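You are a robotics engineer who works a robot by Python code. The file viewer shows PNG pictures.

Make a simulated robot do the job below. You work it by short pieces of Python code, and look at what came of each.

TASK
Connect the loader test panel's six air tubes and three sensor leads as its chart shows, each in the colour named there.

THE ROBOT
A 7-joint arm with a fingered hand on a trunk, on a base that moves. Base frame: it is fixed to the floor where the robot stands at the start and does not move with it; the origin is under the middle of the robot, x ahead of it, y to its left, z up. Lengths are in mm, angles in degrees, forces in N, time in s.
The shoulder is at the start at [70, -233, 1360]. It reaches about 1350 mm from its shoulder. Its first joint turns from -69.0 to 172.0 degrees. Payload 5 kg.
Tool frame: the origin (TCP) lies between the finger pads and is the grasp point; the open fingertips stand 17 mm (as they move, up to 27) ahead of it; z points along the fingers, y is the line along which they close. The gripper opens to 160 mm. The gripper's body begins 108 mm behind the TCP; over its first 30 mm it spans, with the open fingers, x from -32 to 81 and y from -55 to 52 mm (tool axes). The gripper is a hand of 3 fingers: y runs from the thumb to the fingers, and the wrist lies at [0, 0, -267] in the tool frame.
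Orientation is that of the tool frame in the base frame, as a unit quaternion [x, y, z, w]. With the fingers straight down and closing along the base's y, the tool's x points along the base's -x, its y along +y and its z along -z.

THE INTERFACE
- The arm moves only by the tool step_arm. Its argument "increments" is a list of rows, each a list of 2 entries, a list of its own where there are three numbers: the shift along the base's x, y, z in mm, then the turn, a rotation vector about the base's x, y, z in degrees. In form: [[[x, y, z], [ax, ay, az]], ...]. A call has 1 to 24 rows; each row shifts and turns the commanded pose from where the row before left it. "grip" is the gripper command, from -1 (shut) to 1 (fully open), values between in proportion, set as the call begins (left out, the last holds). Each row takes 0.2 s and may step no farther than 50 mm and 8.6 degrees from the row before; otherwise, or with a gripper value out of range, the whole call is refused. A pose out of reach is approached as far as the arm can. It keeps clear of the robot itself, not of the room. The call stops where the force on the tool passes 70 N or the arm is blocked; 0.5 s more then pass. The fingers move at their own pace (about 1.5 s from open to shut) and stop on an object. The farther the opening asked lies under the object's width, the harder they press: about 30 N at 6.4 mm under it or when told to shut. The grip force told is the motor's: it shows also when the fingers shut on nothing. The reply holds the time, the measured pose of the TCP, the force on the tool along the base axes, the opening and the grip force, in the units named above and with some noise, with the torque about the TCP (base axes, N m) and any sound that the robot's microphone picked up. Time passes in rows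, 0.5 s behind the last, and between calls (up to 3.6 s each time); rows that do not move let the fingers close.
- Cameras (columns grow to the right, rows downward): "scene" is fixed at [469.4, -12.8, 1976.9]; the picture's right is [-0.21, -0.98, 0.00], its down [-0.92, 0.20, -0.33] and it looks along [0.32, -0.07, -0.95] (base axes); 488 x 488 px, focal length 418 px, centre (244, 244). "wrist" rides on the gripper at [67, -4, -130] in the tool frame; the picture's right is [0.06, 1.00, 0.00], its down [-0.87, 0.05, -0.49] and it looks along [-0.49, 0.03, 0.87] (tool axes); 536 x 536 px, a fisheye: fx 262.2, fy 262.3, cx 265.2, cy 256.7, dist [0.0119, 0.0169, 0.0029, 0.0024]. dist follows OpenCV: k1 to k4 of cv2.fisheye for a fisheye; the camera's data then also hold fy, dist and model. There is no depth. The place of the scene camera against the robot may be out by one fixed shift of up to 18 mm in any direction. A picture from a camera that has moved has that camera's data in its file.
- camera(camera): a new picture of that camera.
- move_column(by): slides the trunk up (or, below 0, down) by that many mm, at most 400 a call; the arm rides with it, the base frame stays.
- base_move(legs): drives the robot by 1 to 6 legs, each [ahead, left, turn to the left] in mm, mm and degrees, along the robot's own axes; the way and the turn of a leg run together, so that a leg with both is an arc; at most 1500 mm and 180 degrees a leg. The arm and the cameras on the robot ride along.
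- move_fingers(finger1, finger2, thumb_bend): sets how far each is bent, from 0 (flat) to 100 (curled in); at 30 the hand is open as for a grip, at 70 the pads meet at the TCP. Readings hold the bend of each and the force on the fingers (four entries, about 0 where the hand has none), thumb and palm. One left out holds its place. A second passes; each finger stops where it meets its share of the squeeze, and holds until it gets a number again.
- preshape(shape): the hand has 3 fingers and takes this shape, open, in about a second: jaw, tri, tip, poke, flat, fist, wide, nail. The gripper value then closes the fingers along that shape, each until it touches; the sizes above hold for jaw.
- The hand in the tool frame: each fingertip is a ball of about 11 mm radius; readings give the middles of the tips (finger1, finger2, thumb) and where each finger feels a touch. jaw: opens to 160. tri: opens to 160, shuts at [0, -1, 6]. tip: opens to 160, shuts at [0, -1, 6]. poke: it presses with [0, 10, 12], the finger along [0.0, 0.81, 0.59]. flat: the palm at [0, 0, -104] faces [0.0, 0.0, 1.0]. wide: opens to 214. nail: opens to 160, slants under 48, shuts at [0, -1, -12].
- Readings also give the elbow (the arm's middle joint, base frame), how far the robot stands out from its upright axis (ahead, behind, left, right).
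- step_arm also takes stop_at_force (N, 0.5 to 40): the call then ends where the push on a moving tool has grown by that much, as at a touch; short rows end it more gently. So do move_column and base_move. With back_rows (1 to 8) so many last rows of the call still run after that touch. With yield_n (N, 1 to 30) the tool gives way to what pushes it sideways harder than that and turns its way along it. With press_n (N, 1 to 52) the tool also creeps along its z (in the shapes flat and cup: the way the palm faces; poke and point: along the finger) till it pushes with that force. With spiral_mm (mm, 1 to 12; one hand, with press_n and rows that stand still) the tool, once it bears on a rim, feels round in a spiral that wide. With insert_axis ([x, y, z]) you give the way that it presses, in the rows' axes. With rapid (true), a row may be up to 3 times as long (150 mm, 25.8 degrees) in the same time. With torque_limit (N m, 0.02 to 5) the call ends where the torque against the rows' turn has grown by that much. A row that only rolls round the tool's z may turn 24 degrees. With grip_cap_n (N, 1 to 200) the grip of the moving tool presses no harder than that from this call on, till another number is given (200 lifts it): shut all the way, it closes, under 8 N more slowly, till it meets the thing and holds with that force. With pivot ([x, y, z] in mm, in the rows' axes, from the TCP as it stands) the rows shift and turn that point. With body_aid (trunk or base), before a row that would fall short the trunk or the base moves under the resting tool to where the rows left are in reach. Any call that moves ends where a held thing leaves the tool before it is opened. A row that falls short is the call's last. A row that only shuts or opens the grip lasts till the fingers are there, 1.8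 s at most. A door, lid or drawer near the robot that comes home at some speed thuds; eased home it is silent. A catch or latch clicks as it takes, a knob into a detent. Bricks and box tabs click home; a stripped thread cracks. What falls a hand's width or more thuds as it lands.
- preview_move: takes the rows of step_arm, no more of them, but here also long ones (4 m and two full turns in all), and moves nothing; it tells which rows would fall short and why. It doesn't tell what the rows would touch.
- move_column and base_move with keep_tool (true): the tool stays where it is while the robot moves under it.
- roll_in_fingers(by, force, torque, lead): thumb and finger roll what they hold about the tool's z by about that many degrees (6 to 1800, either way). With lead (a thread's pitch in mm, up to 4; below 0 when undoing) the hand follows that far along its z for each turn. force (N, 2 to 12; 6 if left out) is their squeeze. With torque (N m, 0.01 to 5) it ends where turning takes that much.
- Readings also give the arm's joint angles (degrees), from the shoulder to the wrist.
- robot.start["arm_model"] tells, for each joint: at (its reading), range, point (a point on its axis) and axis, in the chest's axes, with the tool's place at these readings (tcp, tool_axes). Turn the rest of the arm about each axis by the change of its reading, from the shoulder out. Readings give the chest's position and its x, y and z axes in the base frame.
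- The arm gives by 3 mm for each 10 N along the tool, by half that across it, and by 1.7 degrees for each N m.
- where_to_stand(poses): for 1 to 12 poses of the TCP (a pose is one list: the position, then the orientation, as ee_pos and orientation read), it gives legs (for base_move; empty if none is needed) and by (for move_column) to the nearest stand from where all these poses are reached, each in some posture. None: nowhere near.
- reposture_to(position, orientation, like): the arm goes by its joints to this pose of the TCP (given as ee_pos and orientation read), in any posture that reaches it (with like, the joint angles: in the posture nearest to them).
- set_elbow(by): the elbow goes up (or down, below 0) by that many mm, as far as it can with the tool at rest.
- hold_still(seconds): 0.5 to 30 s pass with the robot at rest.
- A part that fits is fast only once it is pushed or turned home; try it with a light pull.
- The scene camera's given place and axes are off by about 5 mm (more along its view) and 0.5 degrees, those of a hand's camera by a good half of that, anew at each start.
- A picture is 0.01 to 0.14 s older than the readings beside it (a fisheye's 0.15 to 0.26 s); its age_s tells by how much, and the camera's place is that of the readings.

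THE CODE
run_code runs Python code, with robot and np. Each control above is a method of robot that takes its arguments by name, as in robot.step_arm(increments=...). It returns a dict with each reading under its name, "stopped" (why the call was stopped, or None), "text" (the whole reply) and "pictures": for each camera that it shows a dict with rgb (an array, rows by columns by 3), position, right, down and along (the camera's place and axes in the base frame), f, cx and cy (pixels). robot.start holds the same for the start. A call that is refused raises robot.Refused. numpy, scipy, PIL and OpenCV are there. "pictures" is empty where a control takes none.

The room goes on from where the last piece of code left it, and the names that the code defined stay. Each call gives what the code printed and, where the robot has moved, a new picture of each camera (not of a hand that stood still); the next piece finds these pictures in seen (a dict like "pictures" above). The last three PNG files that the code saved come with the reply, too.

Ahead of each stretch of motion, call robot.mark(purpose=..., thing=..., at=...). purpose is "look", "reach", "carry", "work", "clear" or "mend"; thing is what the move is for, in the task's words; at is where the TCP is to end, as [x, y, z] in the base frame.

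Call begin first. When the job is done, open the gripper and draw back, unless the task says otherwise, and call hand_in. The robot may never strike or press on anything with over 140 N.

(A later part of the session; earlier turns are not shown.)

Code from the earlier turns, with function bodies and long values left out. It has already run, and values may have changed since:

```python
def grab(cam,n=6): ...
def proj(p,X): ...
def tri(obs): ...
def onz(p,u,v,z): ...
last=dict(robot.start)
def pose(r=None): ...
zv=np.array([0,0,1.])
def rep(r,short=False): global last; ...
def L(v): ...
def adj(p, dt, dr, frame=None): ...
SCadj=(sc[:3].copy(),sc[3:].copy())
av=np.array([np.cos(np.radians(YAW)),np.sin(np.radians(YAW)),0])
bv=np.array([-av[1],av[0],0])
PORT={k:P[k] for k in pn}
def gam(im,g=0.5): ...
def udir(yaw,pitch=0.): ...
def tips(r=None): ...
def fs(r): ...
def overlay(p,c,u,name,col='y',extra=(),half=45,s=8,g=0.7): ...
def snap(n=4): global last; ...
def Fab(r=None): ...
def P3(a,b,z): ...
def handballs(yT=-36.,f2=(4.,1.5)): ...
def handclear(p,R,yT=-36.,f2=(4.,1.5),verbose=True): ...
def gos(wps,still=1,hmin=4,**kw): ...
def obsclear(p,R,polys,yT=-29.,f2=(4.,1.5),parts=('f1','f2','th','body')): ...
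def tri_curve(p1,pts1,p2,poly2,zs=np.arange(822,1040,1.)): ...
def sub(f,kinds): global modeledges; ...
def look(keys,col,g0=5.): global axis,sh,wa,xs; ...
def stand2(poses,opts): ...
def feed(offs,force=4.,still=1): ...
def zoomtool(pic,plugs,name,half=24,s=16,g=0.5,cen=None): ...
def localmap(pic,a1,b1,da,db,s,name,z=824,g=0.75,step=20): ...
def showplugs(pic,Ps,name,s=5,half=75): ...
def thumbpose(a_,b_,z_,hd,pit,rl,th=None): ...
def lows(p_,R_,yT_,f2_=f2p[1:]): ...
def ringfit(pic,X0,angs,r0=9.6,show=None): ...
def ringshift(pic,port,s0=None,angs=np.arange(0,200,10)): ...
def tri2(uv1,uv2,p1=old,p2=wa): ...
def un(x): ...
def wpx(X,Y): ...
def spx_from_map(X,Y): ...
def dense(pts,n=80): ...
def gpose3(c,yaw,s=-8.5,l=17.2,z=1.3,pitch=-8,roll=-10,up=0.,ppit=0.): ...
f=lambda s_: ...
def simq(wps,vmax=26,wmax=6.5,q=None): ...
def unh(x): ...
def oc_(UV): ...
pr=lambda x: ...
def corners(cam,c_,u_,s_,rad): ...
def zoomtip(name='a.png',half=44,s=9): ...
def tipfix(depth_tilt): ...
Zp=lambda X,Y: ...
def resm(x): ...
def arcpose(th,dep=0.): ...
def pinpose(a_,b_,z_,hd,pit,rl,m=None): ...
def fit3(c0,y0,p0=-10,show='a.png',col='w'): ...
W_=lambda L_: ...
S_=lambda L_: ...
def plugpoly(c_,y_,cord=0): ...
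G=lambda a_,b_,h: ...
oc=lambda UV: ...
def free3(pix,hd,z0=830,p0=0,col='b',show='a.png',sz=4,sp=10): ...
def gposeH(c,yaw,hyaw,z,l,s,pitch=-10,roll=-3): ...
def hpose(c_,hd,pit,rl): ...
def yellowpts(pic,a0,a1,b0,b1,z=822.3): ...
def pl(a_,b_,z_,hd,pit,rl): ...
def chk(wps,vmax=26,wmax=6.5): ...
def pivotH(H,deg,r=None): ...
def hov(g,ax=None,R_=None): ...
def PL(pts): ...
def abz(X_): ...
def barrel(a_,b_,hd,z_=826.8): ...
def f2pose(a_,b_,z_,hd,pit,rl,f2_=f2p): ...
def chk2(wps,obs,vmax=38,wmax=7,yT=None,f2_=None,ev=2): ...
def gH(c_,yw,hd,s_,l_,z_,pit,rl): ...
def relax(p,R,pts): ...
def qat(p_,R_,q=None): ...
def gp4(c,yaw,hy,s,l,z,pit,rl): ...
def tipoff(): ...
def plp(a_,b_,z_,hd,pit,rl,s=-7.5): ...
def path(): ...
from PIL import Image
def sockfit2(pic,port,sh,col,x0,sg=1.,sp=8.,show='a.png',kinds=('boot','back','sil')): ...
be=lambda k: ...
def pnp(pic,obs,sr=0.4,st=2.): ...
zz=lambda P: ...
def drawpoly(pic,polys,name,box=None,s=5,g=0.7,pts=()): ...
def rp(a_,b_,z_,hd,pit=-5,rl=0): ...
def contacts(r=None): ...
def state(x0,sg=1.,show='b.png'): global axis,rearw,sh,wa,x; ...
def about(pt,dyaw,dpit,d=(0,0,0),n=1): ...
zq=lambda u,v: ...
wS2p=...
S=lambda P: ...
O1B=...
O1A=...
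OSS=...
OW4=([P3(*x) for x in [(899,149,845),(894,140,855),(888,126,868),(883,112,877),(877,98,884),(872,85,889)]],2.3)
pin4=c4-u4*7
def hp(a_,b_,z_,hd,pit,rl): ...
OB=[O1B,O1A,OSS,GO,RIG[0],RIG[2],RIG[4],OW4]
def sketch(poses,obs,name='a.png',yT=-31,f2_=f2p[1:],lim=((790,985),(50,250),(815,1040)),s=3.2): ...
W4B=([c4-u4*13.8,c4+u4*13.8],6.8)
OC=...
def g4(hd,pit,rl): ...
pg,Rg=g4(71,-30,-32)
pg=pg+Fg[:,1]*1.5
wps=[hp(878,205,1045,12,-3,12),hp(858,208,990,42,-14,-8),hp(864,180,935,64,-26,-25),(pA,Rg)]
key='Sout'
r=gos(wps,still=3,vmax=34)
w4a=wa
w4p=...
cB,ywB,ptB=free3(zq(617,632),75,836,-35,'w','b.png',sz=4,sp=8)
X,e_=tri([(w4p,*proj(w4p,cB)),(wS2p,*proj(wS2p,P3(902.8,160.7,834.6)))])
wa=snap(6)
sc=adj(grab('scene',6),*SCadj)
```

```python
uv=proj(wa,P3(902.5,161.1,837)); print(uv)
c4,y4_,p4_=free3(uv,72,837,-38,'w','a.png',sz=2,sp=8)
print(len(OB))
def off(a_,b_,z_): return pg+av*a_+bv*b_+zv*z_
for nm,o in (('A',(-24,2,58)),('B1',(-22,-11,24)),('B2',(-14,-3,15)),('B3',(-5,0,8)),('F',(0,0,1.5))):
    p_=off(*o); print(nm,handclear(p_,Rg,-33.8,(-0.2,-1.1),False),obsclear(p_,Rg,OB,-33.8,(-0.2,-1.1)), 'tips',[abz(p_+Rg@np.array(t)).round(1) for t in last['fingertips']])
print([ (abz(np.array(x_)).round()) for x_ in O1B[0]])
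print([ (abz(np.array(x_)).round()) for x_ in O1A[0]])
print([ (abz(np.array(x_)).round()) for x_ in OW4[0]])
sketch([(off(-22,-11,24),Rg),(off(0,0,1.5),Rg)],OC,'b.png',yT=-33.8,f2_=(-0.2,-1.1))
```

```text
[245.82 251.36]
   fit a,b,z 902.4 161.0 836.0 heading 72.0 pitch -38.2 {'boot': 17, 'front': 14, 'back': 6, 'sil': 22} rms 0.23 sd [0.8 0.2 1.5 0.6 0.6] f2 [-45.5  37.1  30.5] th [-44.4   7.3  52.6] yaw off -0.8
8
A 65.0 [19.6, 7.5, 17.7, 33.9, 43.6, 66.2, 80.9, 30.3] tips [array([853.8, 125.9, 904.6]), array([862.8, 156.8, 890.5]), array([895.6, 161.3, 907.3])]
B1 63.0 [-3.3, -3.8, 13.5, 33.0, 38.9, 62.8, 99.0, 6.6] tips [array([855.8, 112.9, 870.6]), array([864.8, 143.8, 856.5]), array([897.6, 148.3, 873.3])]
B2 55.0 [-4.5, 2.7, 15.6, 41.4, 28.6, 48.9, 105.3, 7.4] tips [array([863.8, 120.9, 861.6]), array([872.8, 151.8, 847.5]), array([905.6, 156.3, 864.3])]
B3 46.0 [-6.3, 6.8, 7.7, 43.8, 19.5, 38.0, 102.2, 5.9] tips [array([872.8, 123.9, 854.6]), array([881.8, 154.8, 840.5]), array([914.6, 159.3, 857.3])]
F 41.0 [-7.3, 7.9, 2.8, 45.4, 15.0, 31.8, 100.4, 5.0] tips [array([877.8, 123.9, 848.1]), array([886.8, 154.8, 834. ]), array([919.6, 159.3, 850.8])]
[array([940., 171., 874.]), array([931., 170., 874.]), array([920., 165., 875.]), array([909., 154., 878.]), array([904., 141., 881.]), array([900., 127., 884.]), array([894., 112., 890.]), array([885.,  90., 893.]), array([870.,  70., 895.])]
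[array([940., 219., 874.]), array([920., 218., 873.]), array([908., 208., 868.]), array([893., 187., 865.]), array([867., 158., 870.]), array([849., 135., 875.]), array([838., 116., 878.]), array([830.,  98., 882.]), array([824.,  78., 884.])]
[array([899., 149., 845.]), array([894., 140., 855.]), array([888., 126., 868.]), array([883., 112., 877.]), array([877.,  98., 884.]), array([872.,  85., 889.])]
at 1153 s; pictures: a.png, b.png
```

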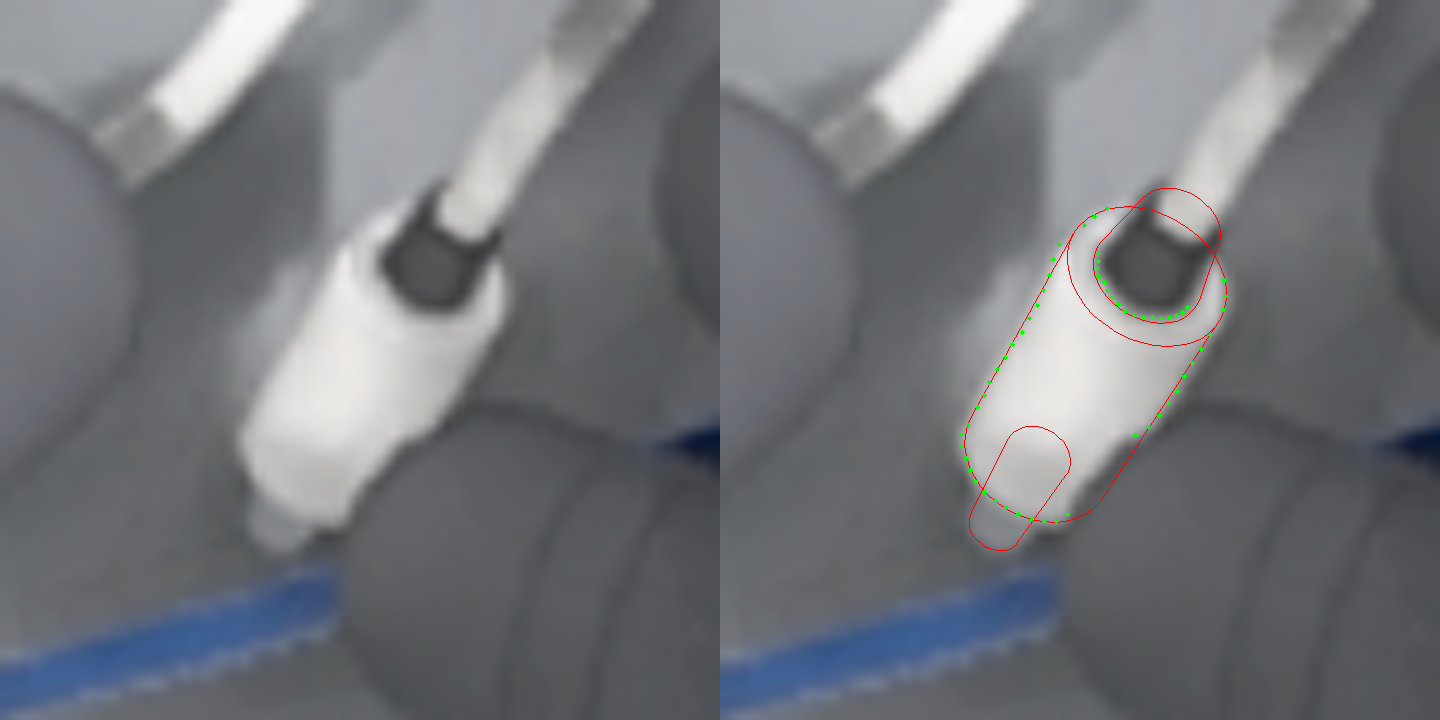

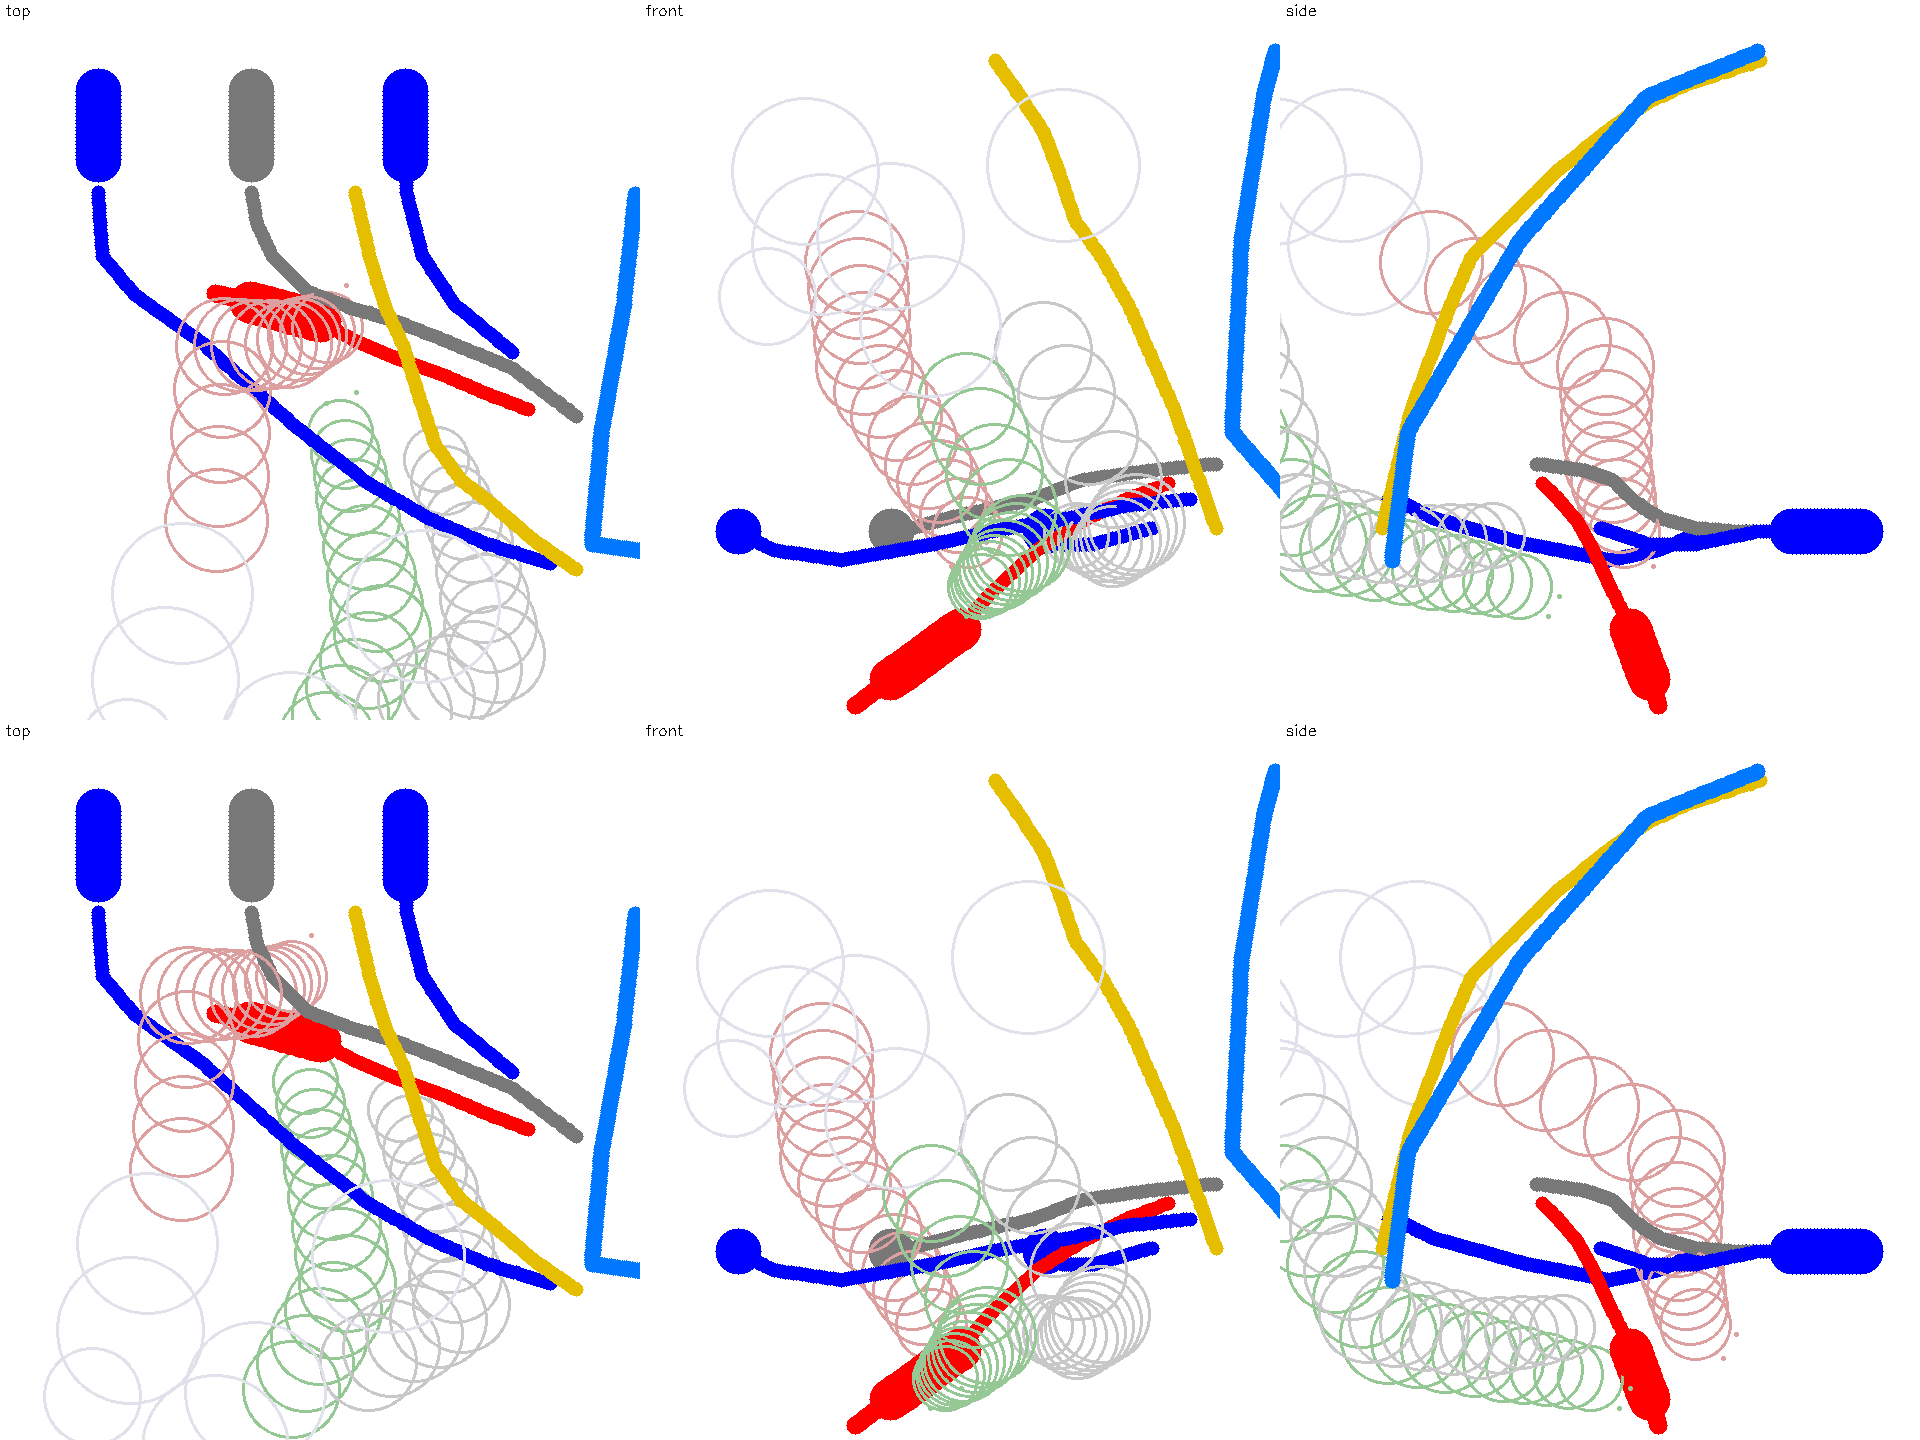

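```python
r=gos([(off(-22,-11,24),Rg),(off(-14,-3,15),Rg)],still=3,vmax=14,stop_at_force=5); fs(r); Fab(r)
wa=snap(6)
Image.fromarray(gam(wa['rgb'],0.8)[130:380,120:370]).resize((1000,1000),Image.LANCZOS).save('b.png')
uv=proj(wa,c4); 
c4b=free3(uv,72,836.5,-38,'w','a.png',sz=2,sp=8)
```

```text
sim end q [  52.   31.  -64.   56.  -39.  -64. -100.] min margin 39 min clear 92 rows 6
   hand clear start 66 min 55 end 55
ee_pos [888.0, 10.1, 855.8] | contact_force [-2.0, -2.1, 1.2] | moment [0.0, 0.0, -0.07] | opening 37.4 | grip_force 0.0 | joint angles [51.7, 31.6, -64.3, 57.2, -39.6, -64.7, -99.4] | elbow [391.3, -211.4, 1250.9]  
     ['mean force: [-1.63, -0.87, 1.06]', "joints allow a turn about the tool's z of: [360.0, -130.0]"]
   tips [[14.5, 15.8, -9.7], [-15.2, -0.3, -0.5], [0.1, -33.1, 4.1]] [72.0, 75.0, 59.0] ff [0.0, 0.0, 0.0, 0.0, 0.0, 0.0] dist 36.5
   F mean a,b,z [-1.5 -1.1  1.1] now [-1.7 -2.4  1.2]
   fit a,b,z 877.4 149.3 878.3 heading 61.3 pitch -51.0 {'boot': 6, 'front': 10, 'back': 2, 'sil': 12} rms 0.79 sd [1.  0.5 1.9 1.2 0.7] f2 [ 24.1   5.2 -19.4] th [ 21.6 -20.4   6.4] yaw off 9.5
at 1156 s; pictures: scene, wrist, b.png, a.png
```

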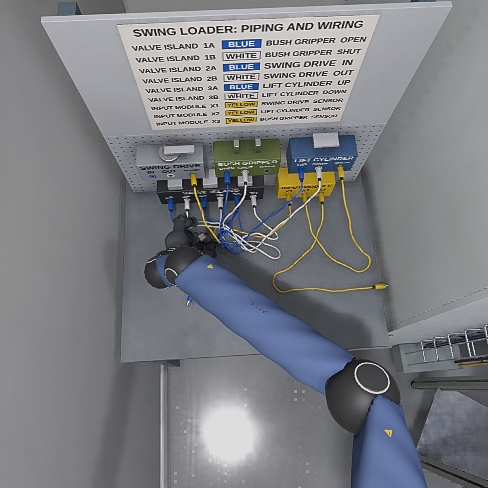

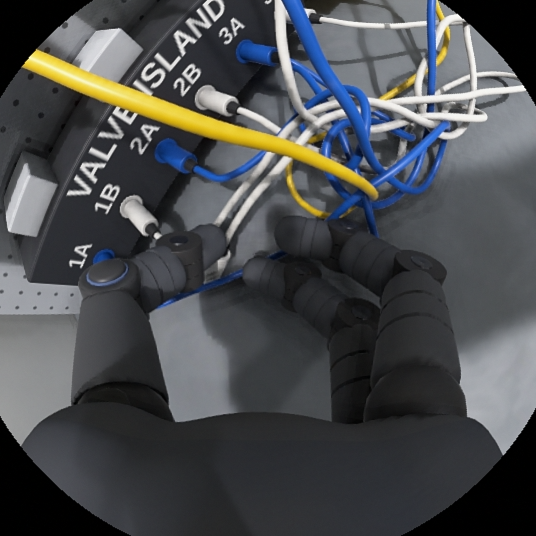

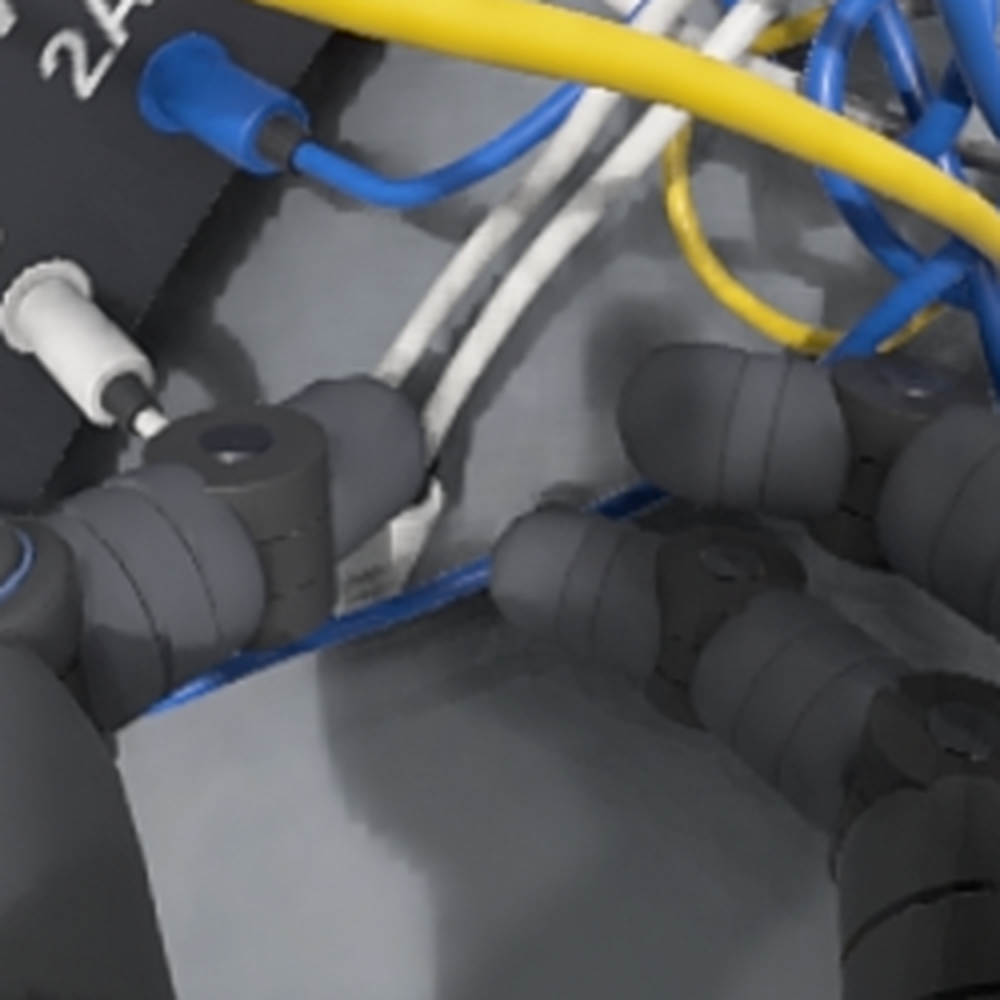

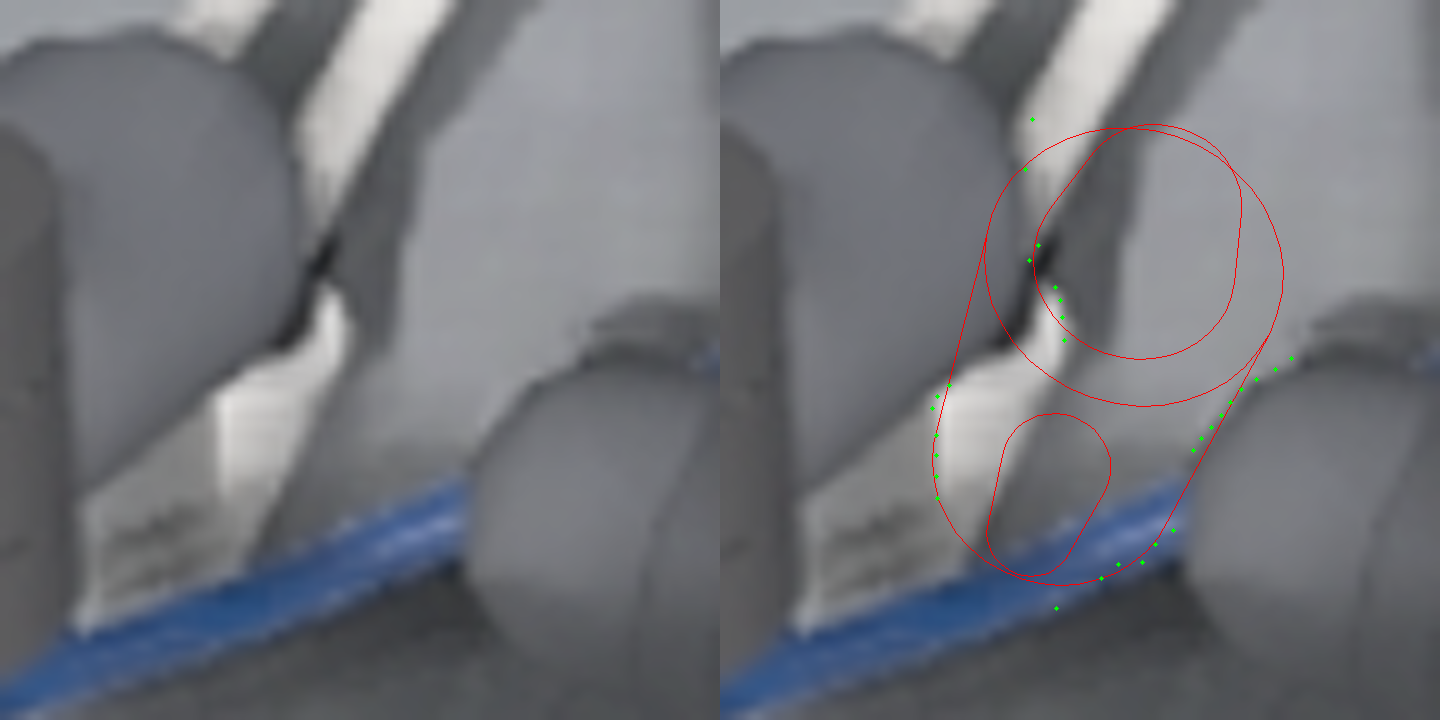

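```python
overlay(wa,c4,udir(y4_,p4_),'a.png','w',extra=[np.array(O1A[0]),np.array(O1B[0]),np.array(OW4[0])],half=60,s=7)
print([abz(t).round(1) for t in tips()], last.get('touch'))
sc=adj(grab('scene',8),*SCadj)
drawpoly(sc,[],'b.png',box=(150,180,270,280),s=9)
```

```text
[array([863.5, 122.2, 863.4]), array([872.8, 151.9, 847.4]), array([904.2, 155.8, 865.6])] None
at 1156 s; pictures: a.png, b.png
```

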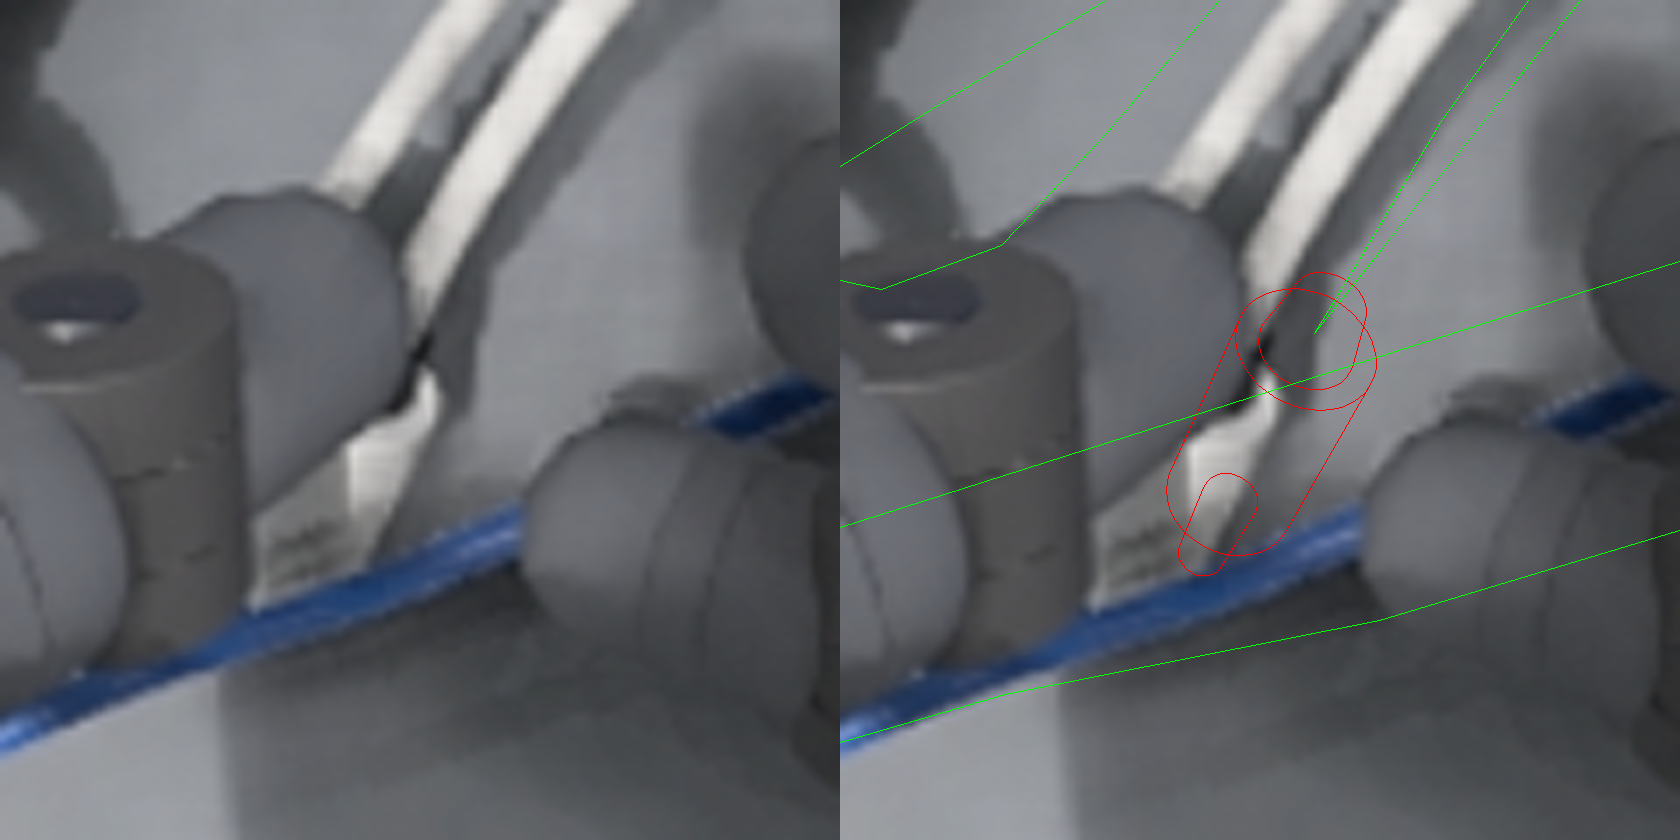

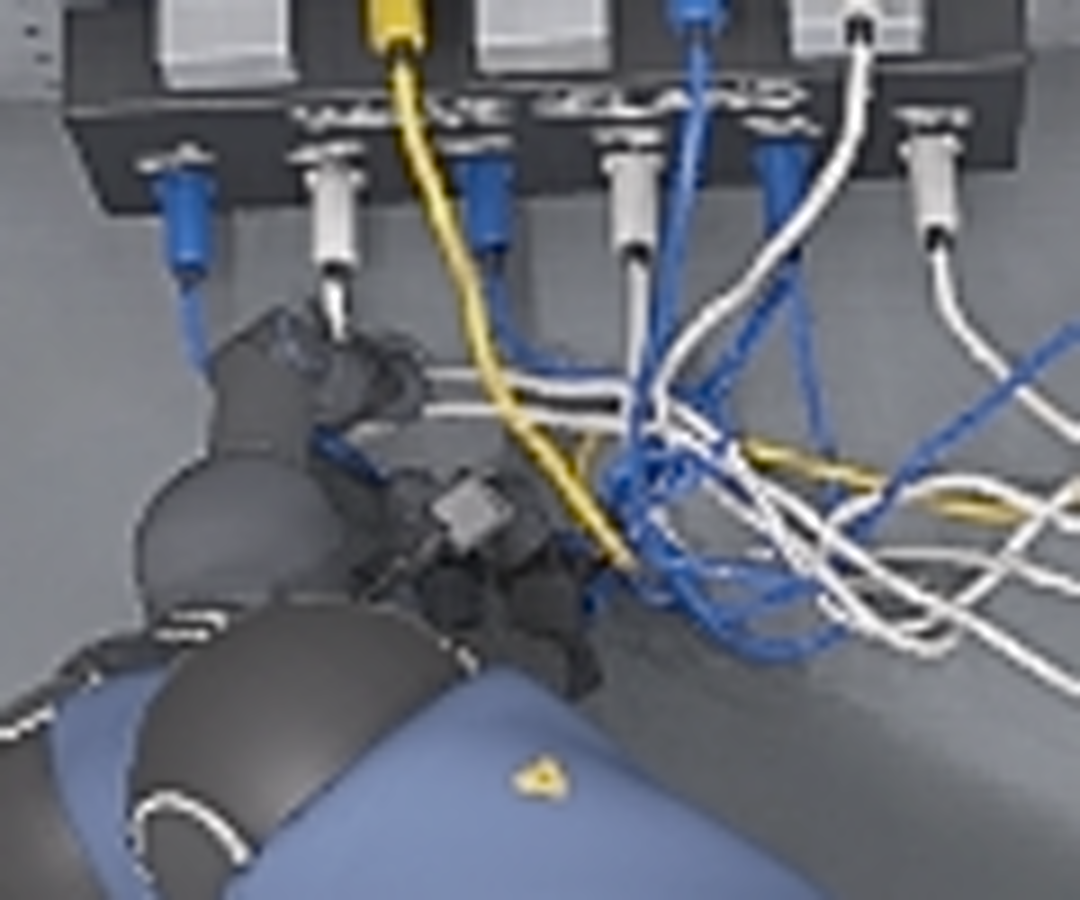

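```python
uvc=proj(wa,c4); x0_,y0_=int(uvc[0]-60),int(uvc[1]-60)
def zp(u,v): return np.array([x0_+(u+.5)/7-.5,y0_+(v+.5)/7-.5])
for z0,p0 in ((836,-38),(832,-25),(829,-12)):
    o_=free3(zp(345,490),70,z0,p0,'w','a%d.png'%z0,sz=0.5,sp=3)
ims=[np.array(Image.open('a%d.png'%z0))[:,720:] for z0 in (836,832,829)]
Image.fromarray(np.hstack(ims)).save('a.png')
Image.fromarray(gam(wa['rgb'],0.6)[150:330,130:310]).resize((1080,1080),Image.BICUBIC).save('b.png')
Image.fromarray(gam(wa['rgb'],0.8)[20:260,180:460]).resize((1120,960),Image.BICUBIC).save('c.png')
```

```text
fit a,b,z 908.3 170.1 835.9 heading 74.5 pitch -38.4 {'boot': 7, 'front': 11, 'back': 3, 'sil': 15} rms 0.58 sd [0.3 0.3 0.5 1.1 1. ] f2 [-28.3  29.3  -7.8] th [-30.1   0.1  14. ] yaw off -3.7
   fit a,b,z 910.3 171.7 831.9 heading 77.4 pitch -35.5 {'boot': 7, 'front': 11, 'back': 3, 'sil': 15} rms 0.60 sd [0.3 0.2 0.5 0.9 0.9] f2 [-31.4  32.3  -3.4] th [-33.3   2.5  17.6] yaw off -6.6
   fit a,b,z 909.4 169.3 828.9 heading 76.1 pitch -13.2 {'boot': 10, 'front': 10, 'back': 0, 'sil': 8} rms 1.00 sd [0.4 0.3 0.5 1.1 1.5] f2 [-29.2  31.3  12.1] th [-22.4   1.8  32.4] yaw off -5.3
at 1156 s; pictures: a829.png, b.png, c.png
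```

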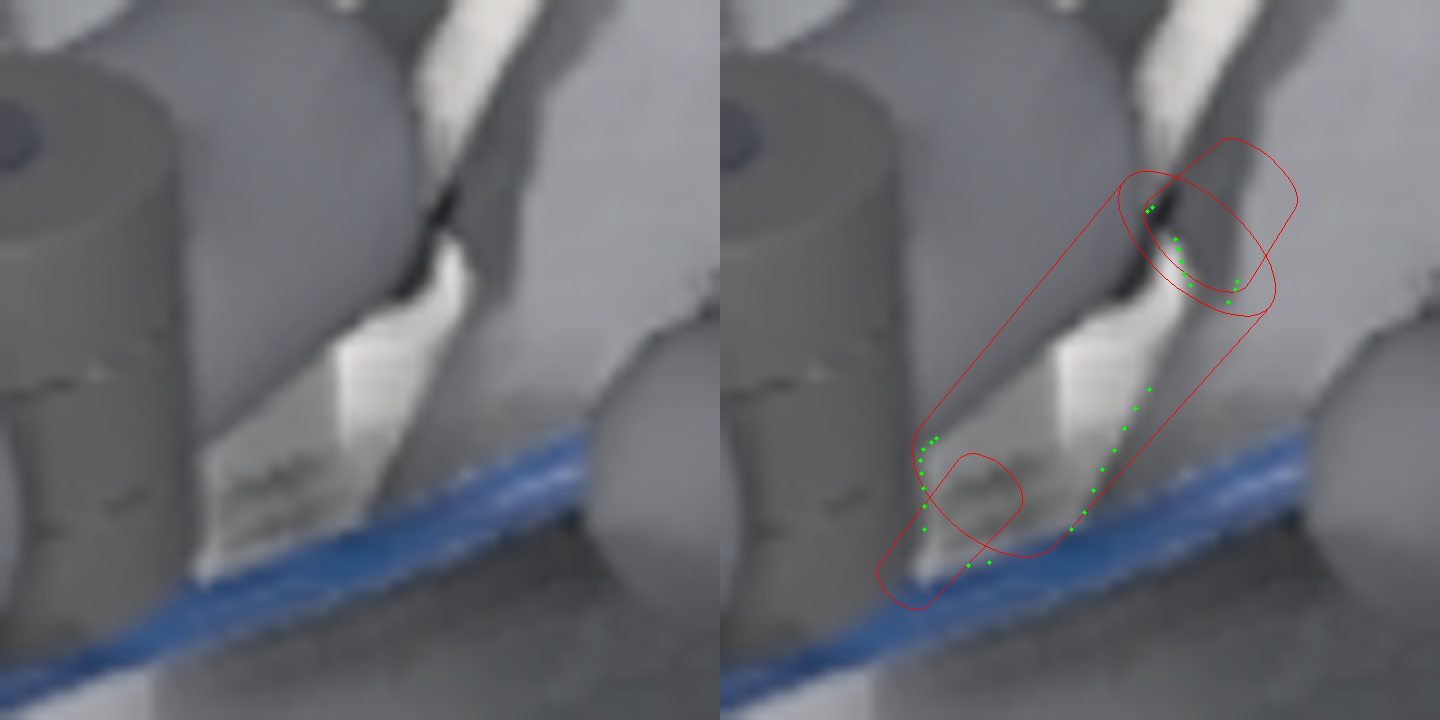

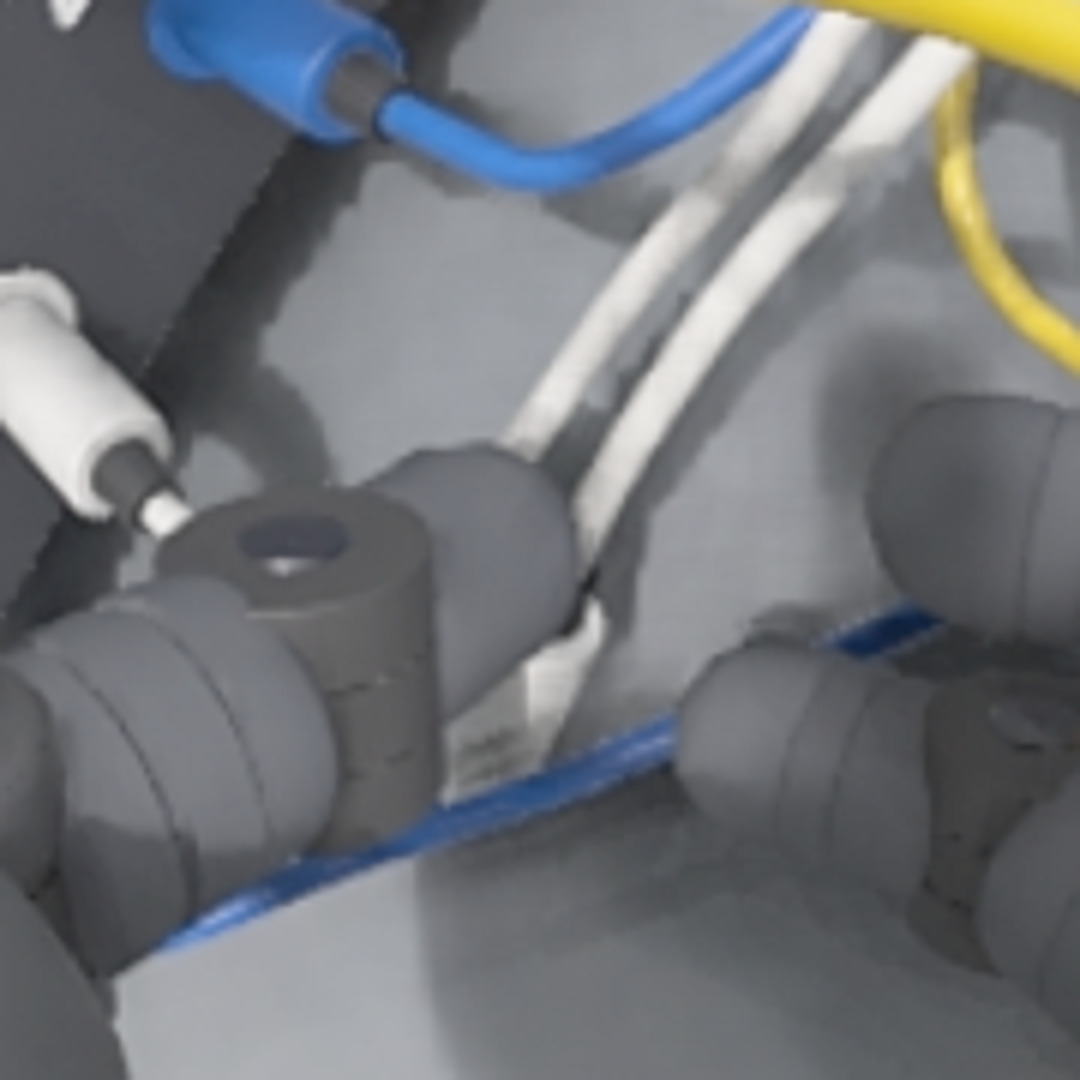

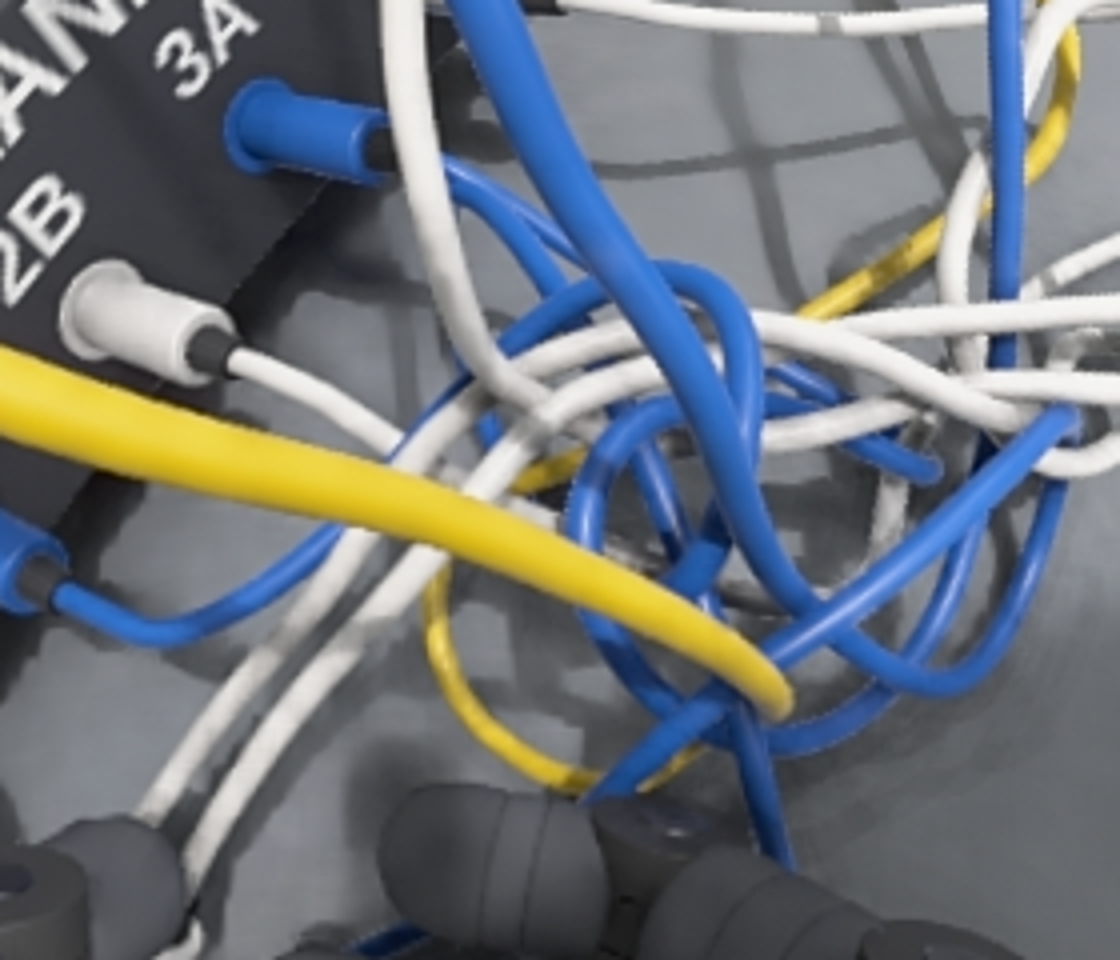

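```python
print('cam',abz(wa['position']).round(1))
zb=lambda u,v:(130+(u+.5)/6-.5,150+(v+.5)/6-.5)
zs=lambda u,v:(150+(u+.5)/9-.5,180+(v+.5)/9-.5)
for nm,pts in (('1B',[(520,440),(600,320),(700,195),(780,90)]),('w4',[(590,530),(650,400),(730,290),(820,190),(900,90)])):
    for q_ in pts:
        print(nm,[abz(onz(wa,*zb(*q_),z_)).round()[:2] for z_ in (850,860,870,880)])
for nm,pts in (('1B',[(430,375),(470,375),(520,380),(570,387),(620,393)]),('w4',[(430,408),(470,408),(540,413),(580,418),(620,425)])):
    for q_ in pts:
        print(nm,'scene',[abz(onz(sc,*zs(*q_),z_)).round()[:2] for z_ in (850,860,870,880)])
```

```text
cam [818.2 123.  991.6]
1B [array([917., 145.]), array([910., 144.]), array([903., 142.]), array([896., 141.])]
1B [array([918., 130.]), array([911., 129.]), array([904., 129.]), array([896., 128.])]
1B [array([916., 112.]), array([910., 113.]), array([902., 114.]), array([896., 114.])]
1B [array([916.,  98.]), array([909., 100.]), array([902., 101.]), array([895., 103.])]
w4 [array([903., 148.]), array([897., 146.]), array([891., 145.]), array([885., 143.])]
w4 [array([906., 133.]), array([900., 133.]), array([894., 132.]), array([888., 131.])]
w4 [array([906., 119.]), array([900., 119.]), array([894., 120.]), array([888., 120.])]
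w4 [array([904., 105.]), array([898., 106.]), array([892., 108.]), array([886., 109.])]
w4 [array([904.,  91.]), array([898.,  94.]), array([892.,  96.]), array([886.,  98.])]
1B scene [array([915., 144.]), array([911., 143.]), array([907., 143.]), array([903., 142.])]
1B scene [array([914., 131.]), array([910., 131.]), array([906., 130.]), array([902., 129.])]
1B scene [array([912., 115.]), array([908., 115.]), array([904., 114.]), array([900., 114.])]
1B scene [array([908.,  99.]), array([904.,  99.]), array([900.,  98.]), array([896.,  98.])]
1B scene [array([905.,  83.]), array([901.,  83.]), array([897.,  83.]), array([893.,  82.])]
w4 scene [array([904., 144.]), array([900., 144.]), array([896., 143.]), array([892., 142.])]
w4 scene [array([903., 132.]), array([899., 131.]), array([895., 130.]), array([891., 130.])]
w4 scene [array([900., 109.]), array([896., 109.]), array([892., 108.]), array([888., 108.])]
w4 scene [array([897.,  97.]), array([894.,  96.]), array([890.,  96.]), array([886.,  95.])]
w4 scene [array([894.,  84.]), array([890.,  84.]), array([886.,  83.]), array([882.,  83.])]
at 1156 s; pictures: none, as the robot has not moved
```

```python
for q_ in [(170,940),(300,880),(450,820),(560,780),(670,735),(850,640),(930,615)]:
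    print('1A',q_,[abz(onz(wa,*zb(*q_),z_)).round()[:2] for z_ in (825,835,845,855,865)])
for q_ in [(322,437),(350,455),(383,477),(195,330),(203,365)]:
    print('1A scene',[abz(onz(sc,*zs(*q_),z_)).round()[:2] for z_ in (825,835,845,855,865)])
p,R=pose(); hb=handballs(-33.8,(-0.2,-1.1))
for k in ('th','f2','f1'):
    print(k,[(abz(p+R@q_).round().tolist(),round(r_,1)) for q_,r_ in hb[k]])
print(np.array(Image.open('a836.png')).shape); Image.open('a836.png').save('a.png')
```

```text
1A (170, 940) [array([939., 239.]), array([932., 232.]), array([924., 225.]), array([917., 218.]), array([910., 211.])]
1A (300, 880) [array([926., 215.]), array([919., 210.]), array([913., 204.]), array([906., 199.]), array([900., 193.])]
1A (450, 820) [array([911., 193.]), array([906., 189.]), array([900., 185.]), array([894., 180.]), array([889., 176.])]
1A (560, 780) [array([902., 179.]), array([897., 176.]), array([892., 172.]), array([887., 169.]), array([882., 166.])]
1A (670, 735) [array([893., 165.]), array([889., 163.]), array([884., 160.]), array([880., 158.]), array([875., 155.])]
1A (850, 640) [array([882., 143.]), array([878., 142.]), array([874., 141.]), array([870., 139.]), array([866., 138.])]
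1A (930, 615) [array([876., 135.]), array([872., 134.]), array([869., 134.]), array([865., 133.]), array([862., 132.])]
1A scene [array([905., 182.]), array([902., 181.]), array([898., 180.]), array([894., 179.]), array([890., 178.])]
1A scene [array([899., 173.]), array([895., 172.]), array([891., 171.]), array([887., 170.]), array([883., 169.])]
1A scene [array([890., 163.]), array([886., 162.]), array([883., 161.]), array([879., 160.]), array([875., 159.])]
1A scene [array([946., 224.]), array([942., 222.]), array([937., 220.]), array([933., 219.]), array([929., 217.])]
1A scene [array([933., 221.]), array([929., 219.]), array([925., 218.]), array([921., 216.]), array([916., 215.])]
th [([905.0, 156.0, 865.0], np.float64(11.0)), ([904.0, 159.0, 870.0], np.float64(11.6)), ([903.0, 162.0, 876.0], np.float64(12.2)), ([901.0, 165.0, 881.0], np.float64(12.9)), ([900.0, 168.0, 886.0], np.float64(13.5)), ([900.0, 173.0, 894.0], np.float64(13.9)), ([900.0, 178.0, 901.0], np.float64(14.2)), ([900.0, 183.0, 909.0], np.float64(14.6)), ([899.0, 188.0, 917.0], np.float64(15.0)), ([886.0, 189.0, 925.0], np.float64(15.2)), ([872.0, 190.0, 933.0], np.float64(15.5)), ([858.0, 190.0, 941.0], np.float64(15.8)), ([845.0, 191.0, 949.0], 16), ([914.0, 161.0, 855.0], 0.5), ([918.0, 150.0, 862.0], 0.5)]
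f2 [([872.0, 152.0, 848.0], np.float64(10.0)), ([866.0, 150.0, 849.0], np.float64(10.6)), ([859.0, 149.0, 851.0], np.float64(11.2)), ([852.0, 148.0, 852.0], np.float64(11.9)), ([845.0, 146.0, 853.0], np.float64(12.5)), ([836.0, 144.0, 855.0], np.float64(13.1)), ([827.0, 142.0, 857.0], np.float64(13.8)), ([818.0, 141.0, 859.0], np.float64(14.4)), ([809.0, 139.0, 861.0], np.float64(15.0)), ([801.0, 143.0, 872.0], np.float64(15.0)), ([793.0, 148.0, 884.0], np.float64(15.0)), ([784.0, 152.0, 894.0], np.float64(15.0)), ([776.0, 157.0, 906.0], 15), ([885.0, 147.0, 845.0], 0.5), ([882.0, 156.0, 839.0], 0.5)]
f1 [([864.0, 122.0, 864.0], np.float64(10.0)), ([857.0, 119.0, 863.0], np.float64(10.6)), ([851.0, 116.0, 862.0], np.float64(11.2)), ([844.0, 114.0, 861.0], np.float64(11.9)), ([838.0, 111.0, 860.0], np.float64(12.5)), ([829.0, 109.0, 862.0], np.float64(13.1)), ([820.0, 107.0, 864.0], np.float64(13.8)), ([812.0, 105.0, 866.0], np.float64(14.4)), ([803.0, 104.0, 868.0], np.float64(15.0)), ([798.0, 111.0, 881.0], np.float64(15.0)), ([794.0, 118.0, 895.0], np.float64(15.0)), ([789.0, 125.0, 908.0], np.float64(15.0)), ([784.0, 133.0, 922.0], 15)]
(720, 1440, 3)
at 1156 s; pictures: a.png
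```

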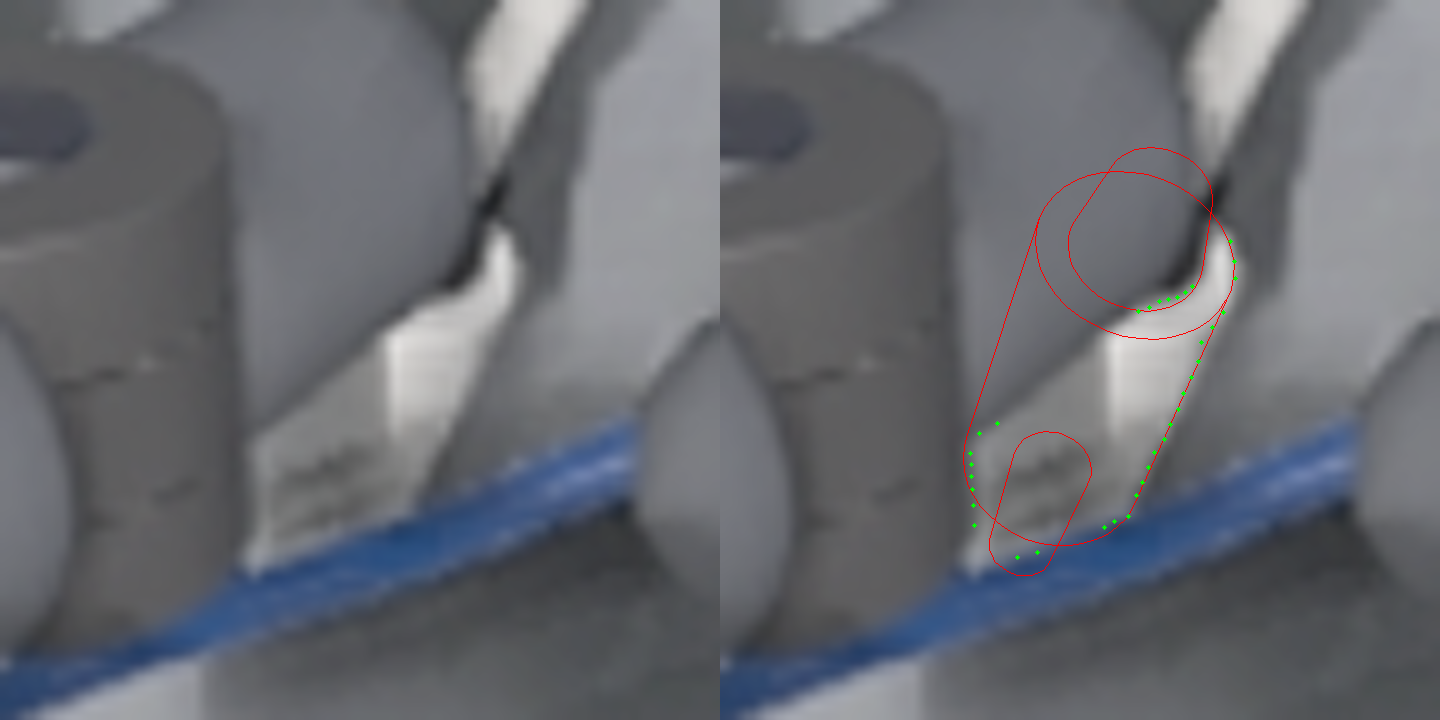

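```python
r=gos([(off(-1,4,12.5),Rg)],still=3,vmax=8,stop_at_force=5); fs(r); Fab(r)
wa=snap(6)
Image.fromarray(gam(wa['rgb'],0.7)[150:330,130:310]).resize((1080,1080),Image.BICUBIC).save('b.png')
uv=proj(wa,P3(909,172,836)); 
c4b=free3(uv,74,836,-38,'w','a.png',sz=1,sp=5)
print([abz(t).round(1) for t in tips()], last.get('touch'))
```

```text
sim end q [  53.   30.  -66.   52.  -37.  -61. -102.] min margin 45 min clear 90 rows 4
   hand clear start 56 min 43 end 43
ee_pos [902.9, 13.7, 854.6] | contact_force [-3.0, -2.1, 1.2] | moment [-0.02, -0.01, -0.04] | opening 36.3 | grip_force 0.1 | joint angles [53.1, 30.2, -65.6, 53.7, -38.1, -62.6, -101.0] | elbow [399.6, -196.1, 1255.1]  
     ['mean force: [-2.89, -1.71, 0.11]', "joints allow a turn about the tool's z of: [360.0, -130.0]"]
   tips [[14.5, 15.8, -9.7], [-15.3, 0.7, -0.6], [-0.1, -31.1, 3.7]] [72.0, 75.0, 60.0] ff [0.0, 0.1, 0.0, 0.0, 0.0, 0.0] dist 35.5
   F mean a,b,z [-2.6 -2.1  0.1] now [-2.7 -2.5  1.2]
   fit a,b,z 912.0 177.1 836.8 heading 77.9 pitch -33.4 {'boot': 13, 'front': 10, 'back': 3, 'sil': 17} rms 0.45 sd [0.7 0.4 1.2 0.7 0.7] f2 [-25.5  22.5  -6.6] th [-27.   -6.5  13.8] yaw off -6.6
[array([876.6, 128. , 861.6]), array([884.8, 157.4, 845.3]), array([915.3, 161.1, 863.2])] None
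at 1157 s; pictures: scene, wrist, b.png, a.png
```

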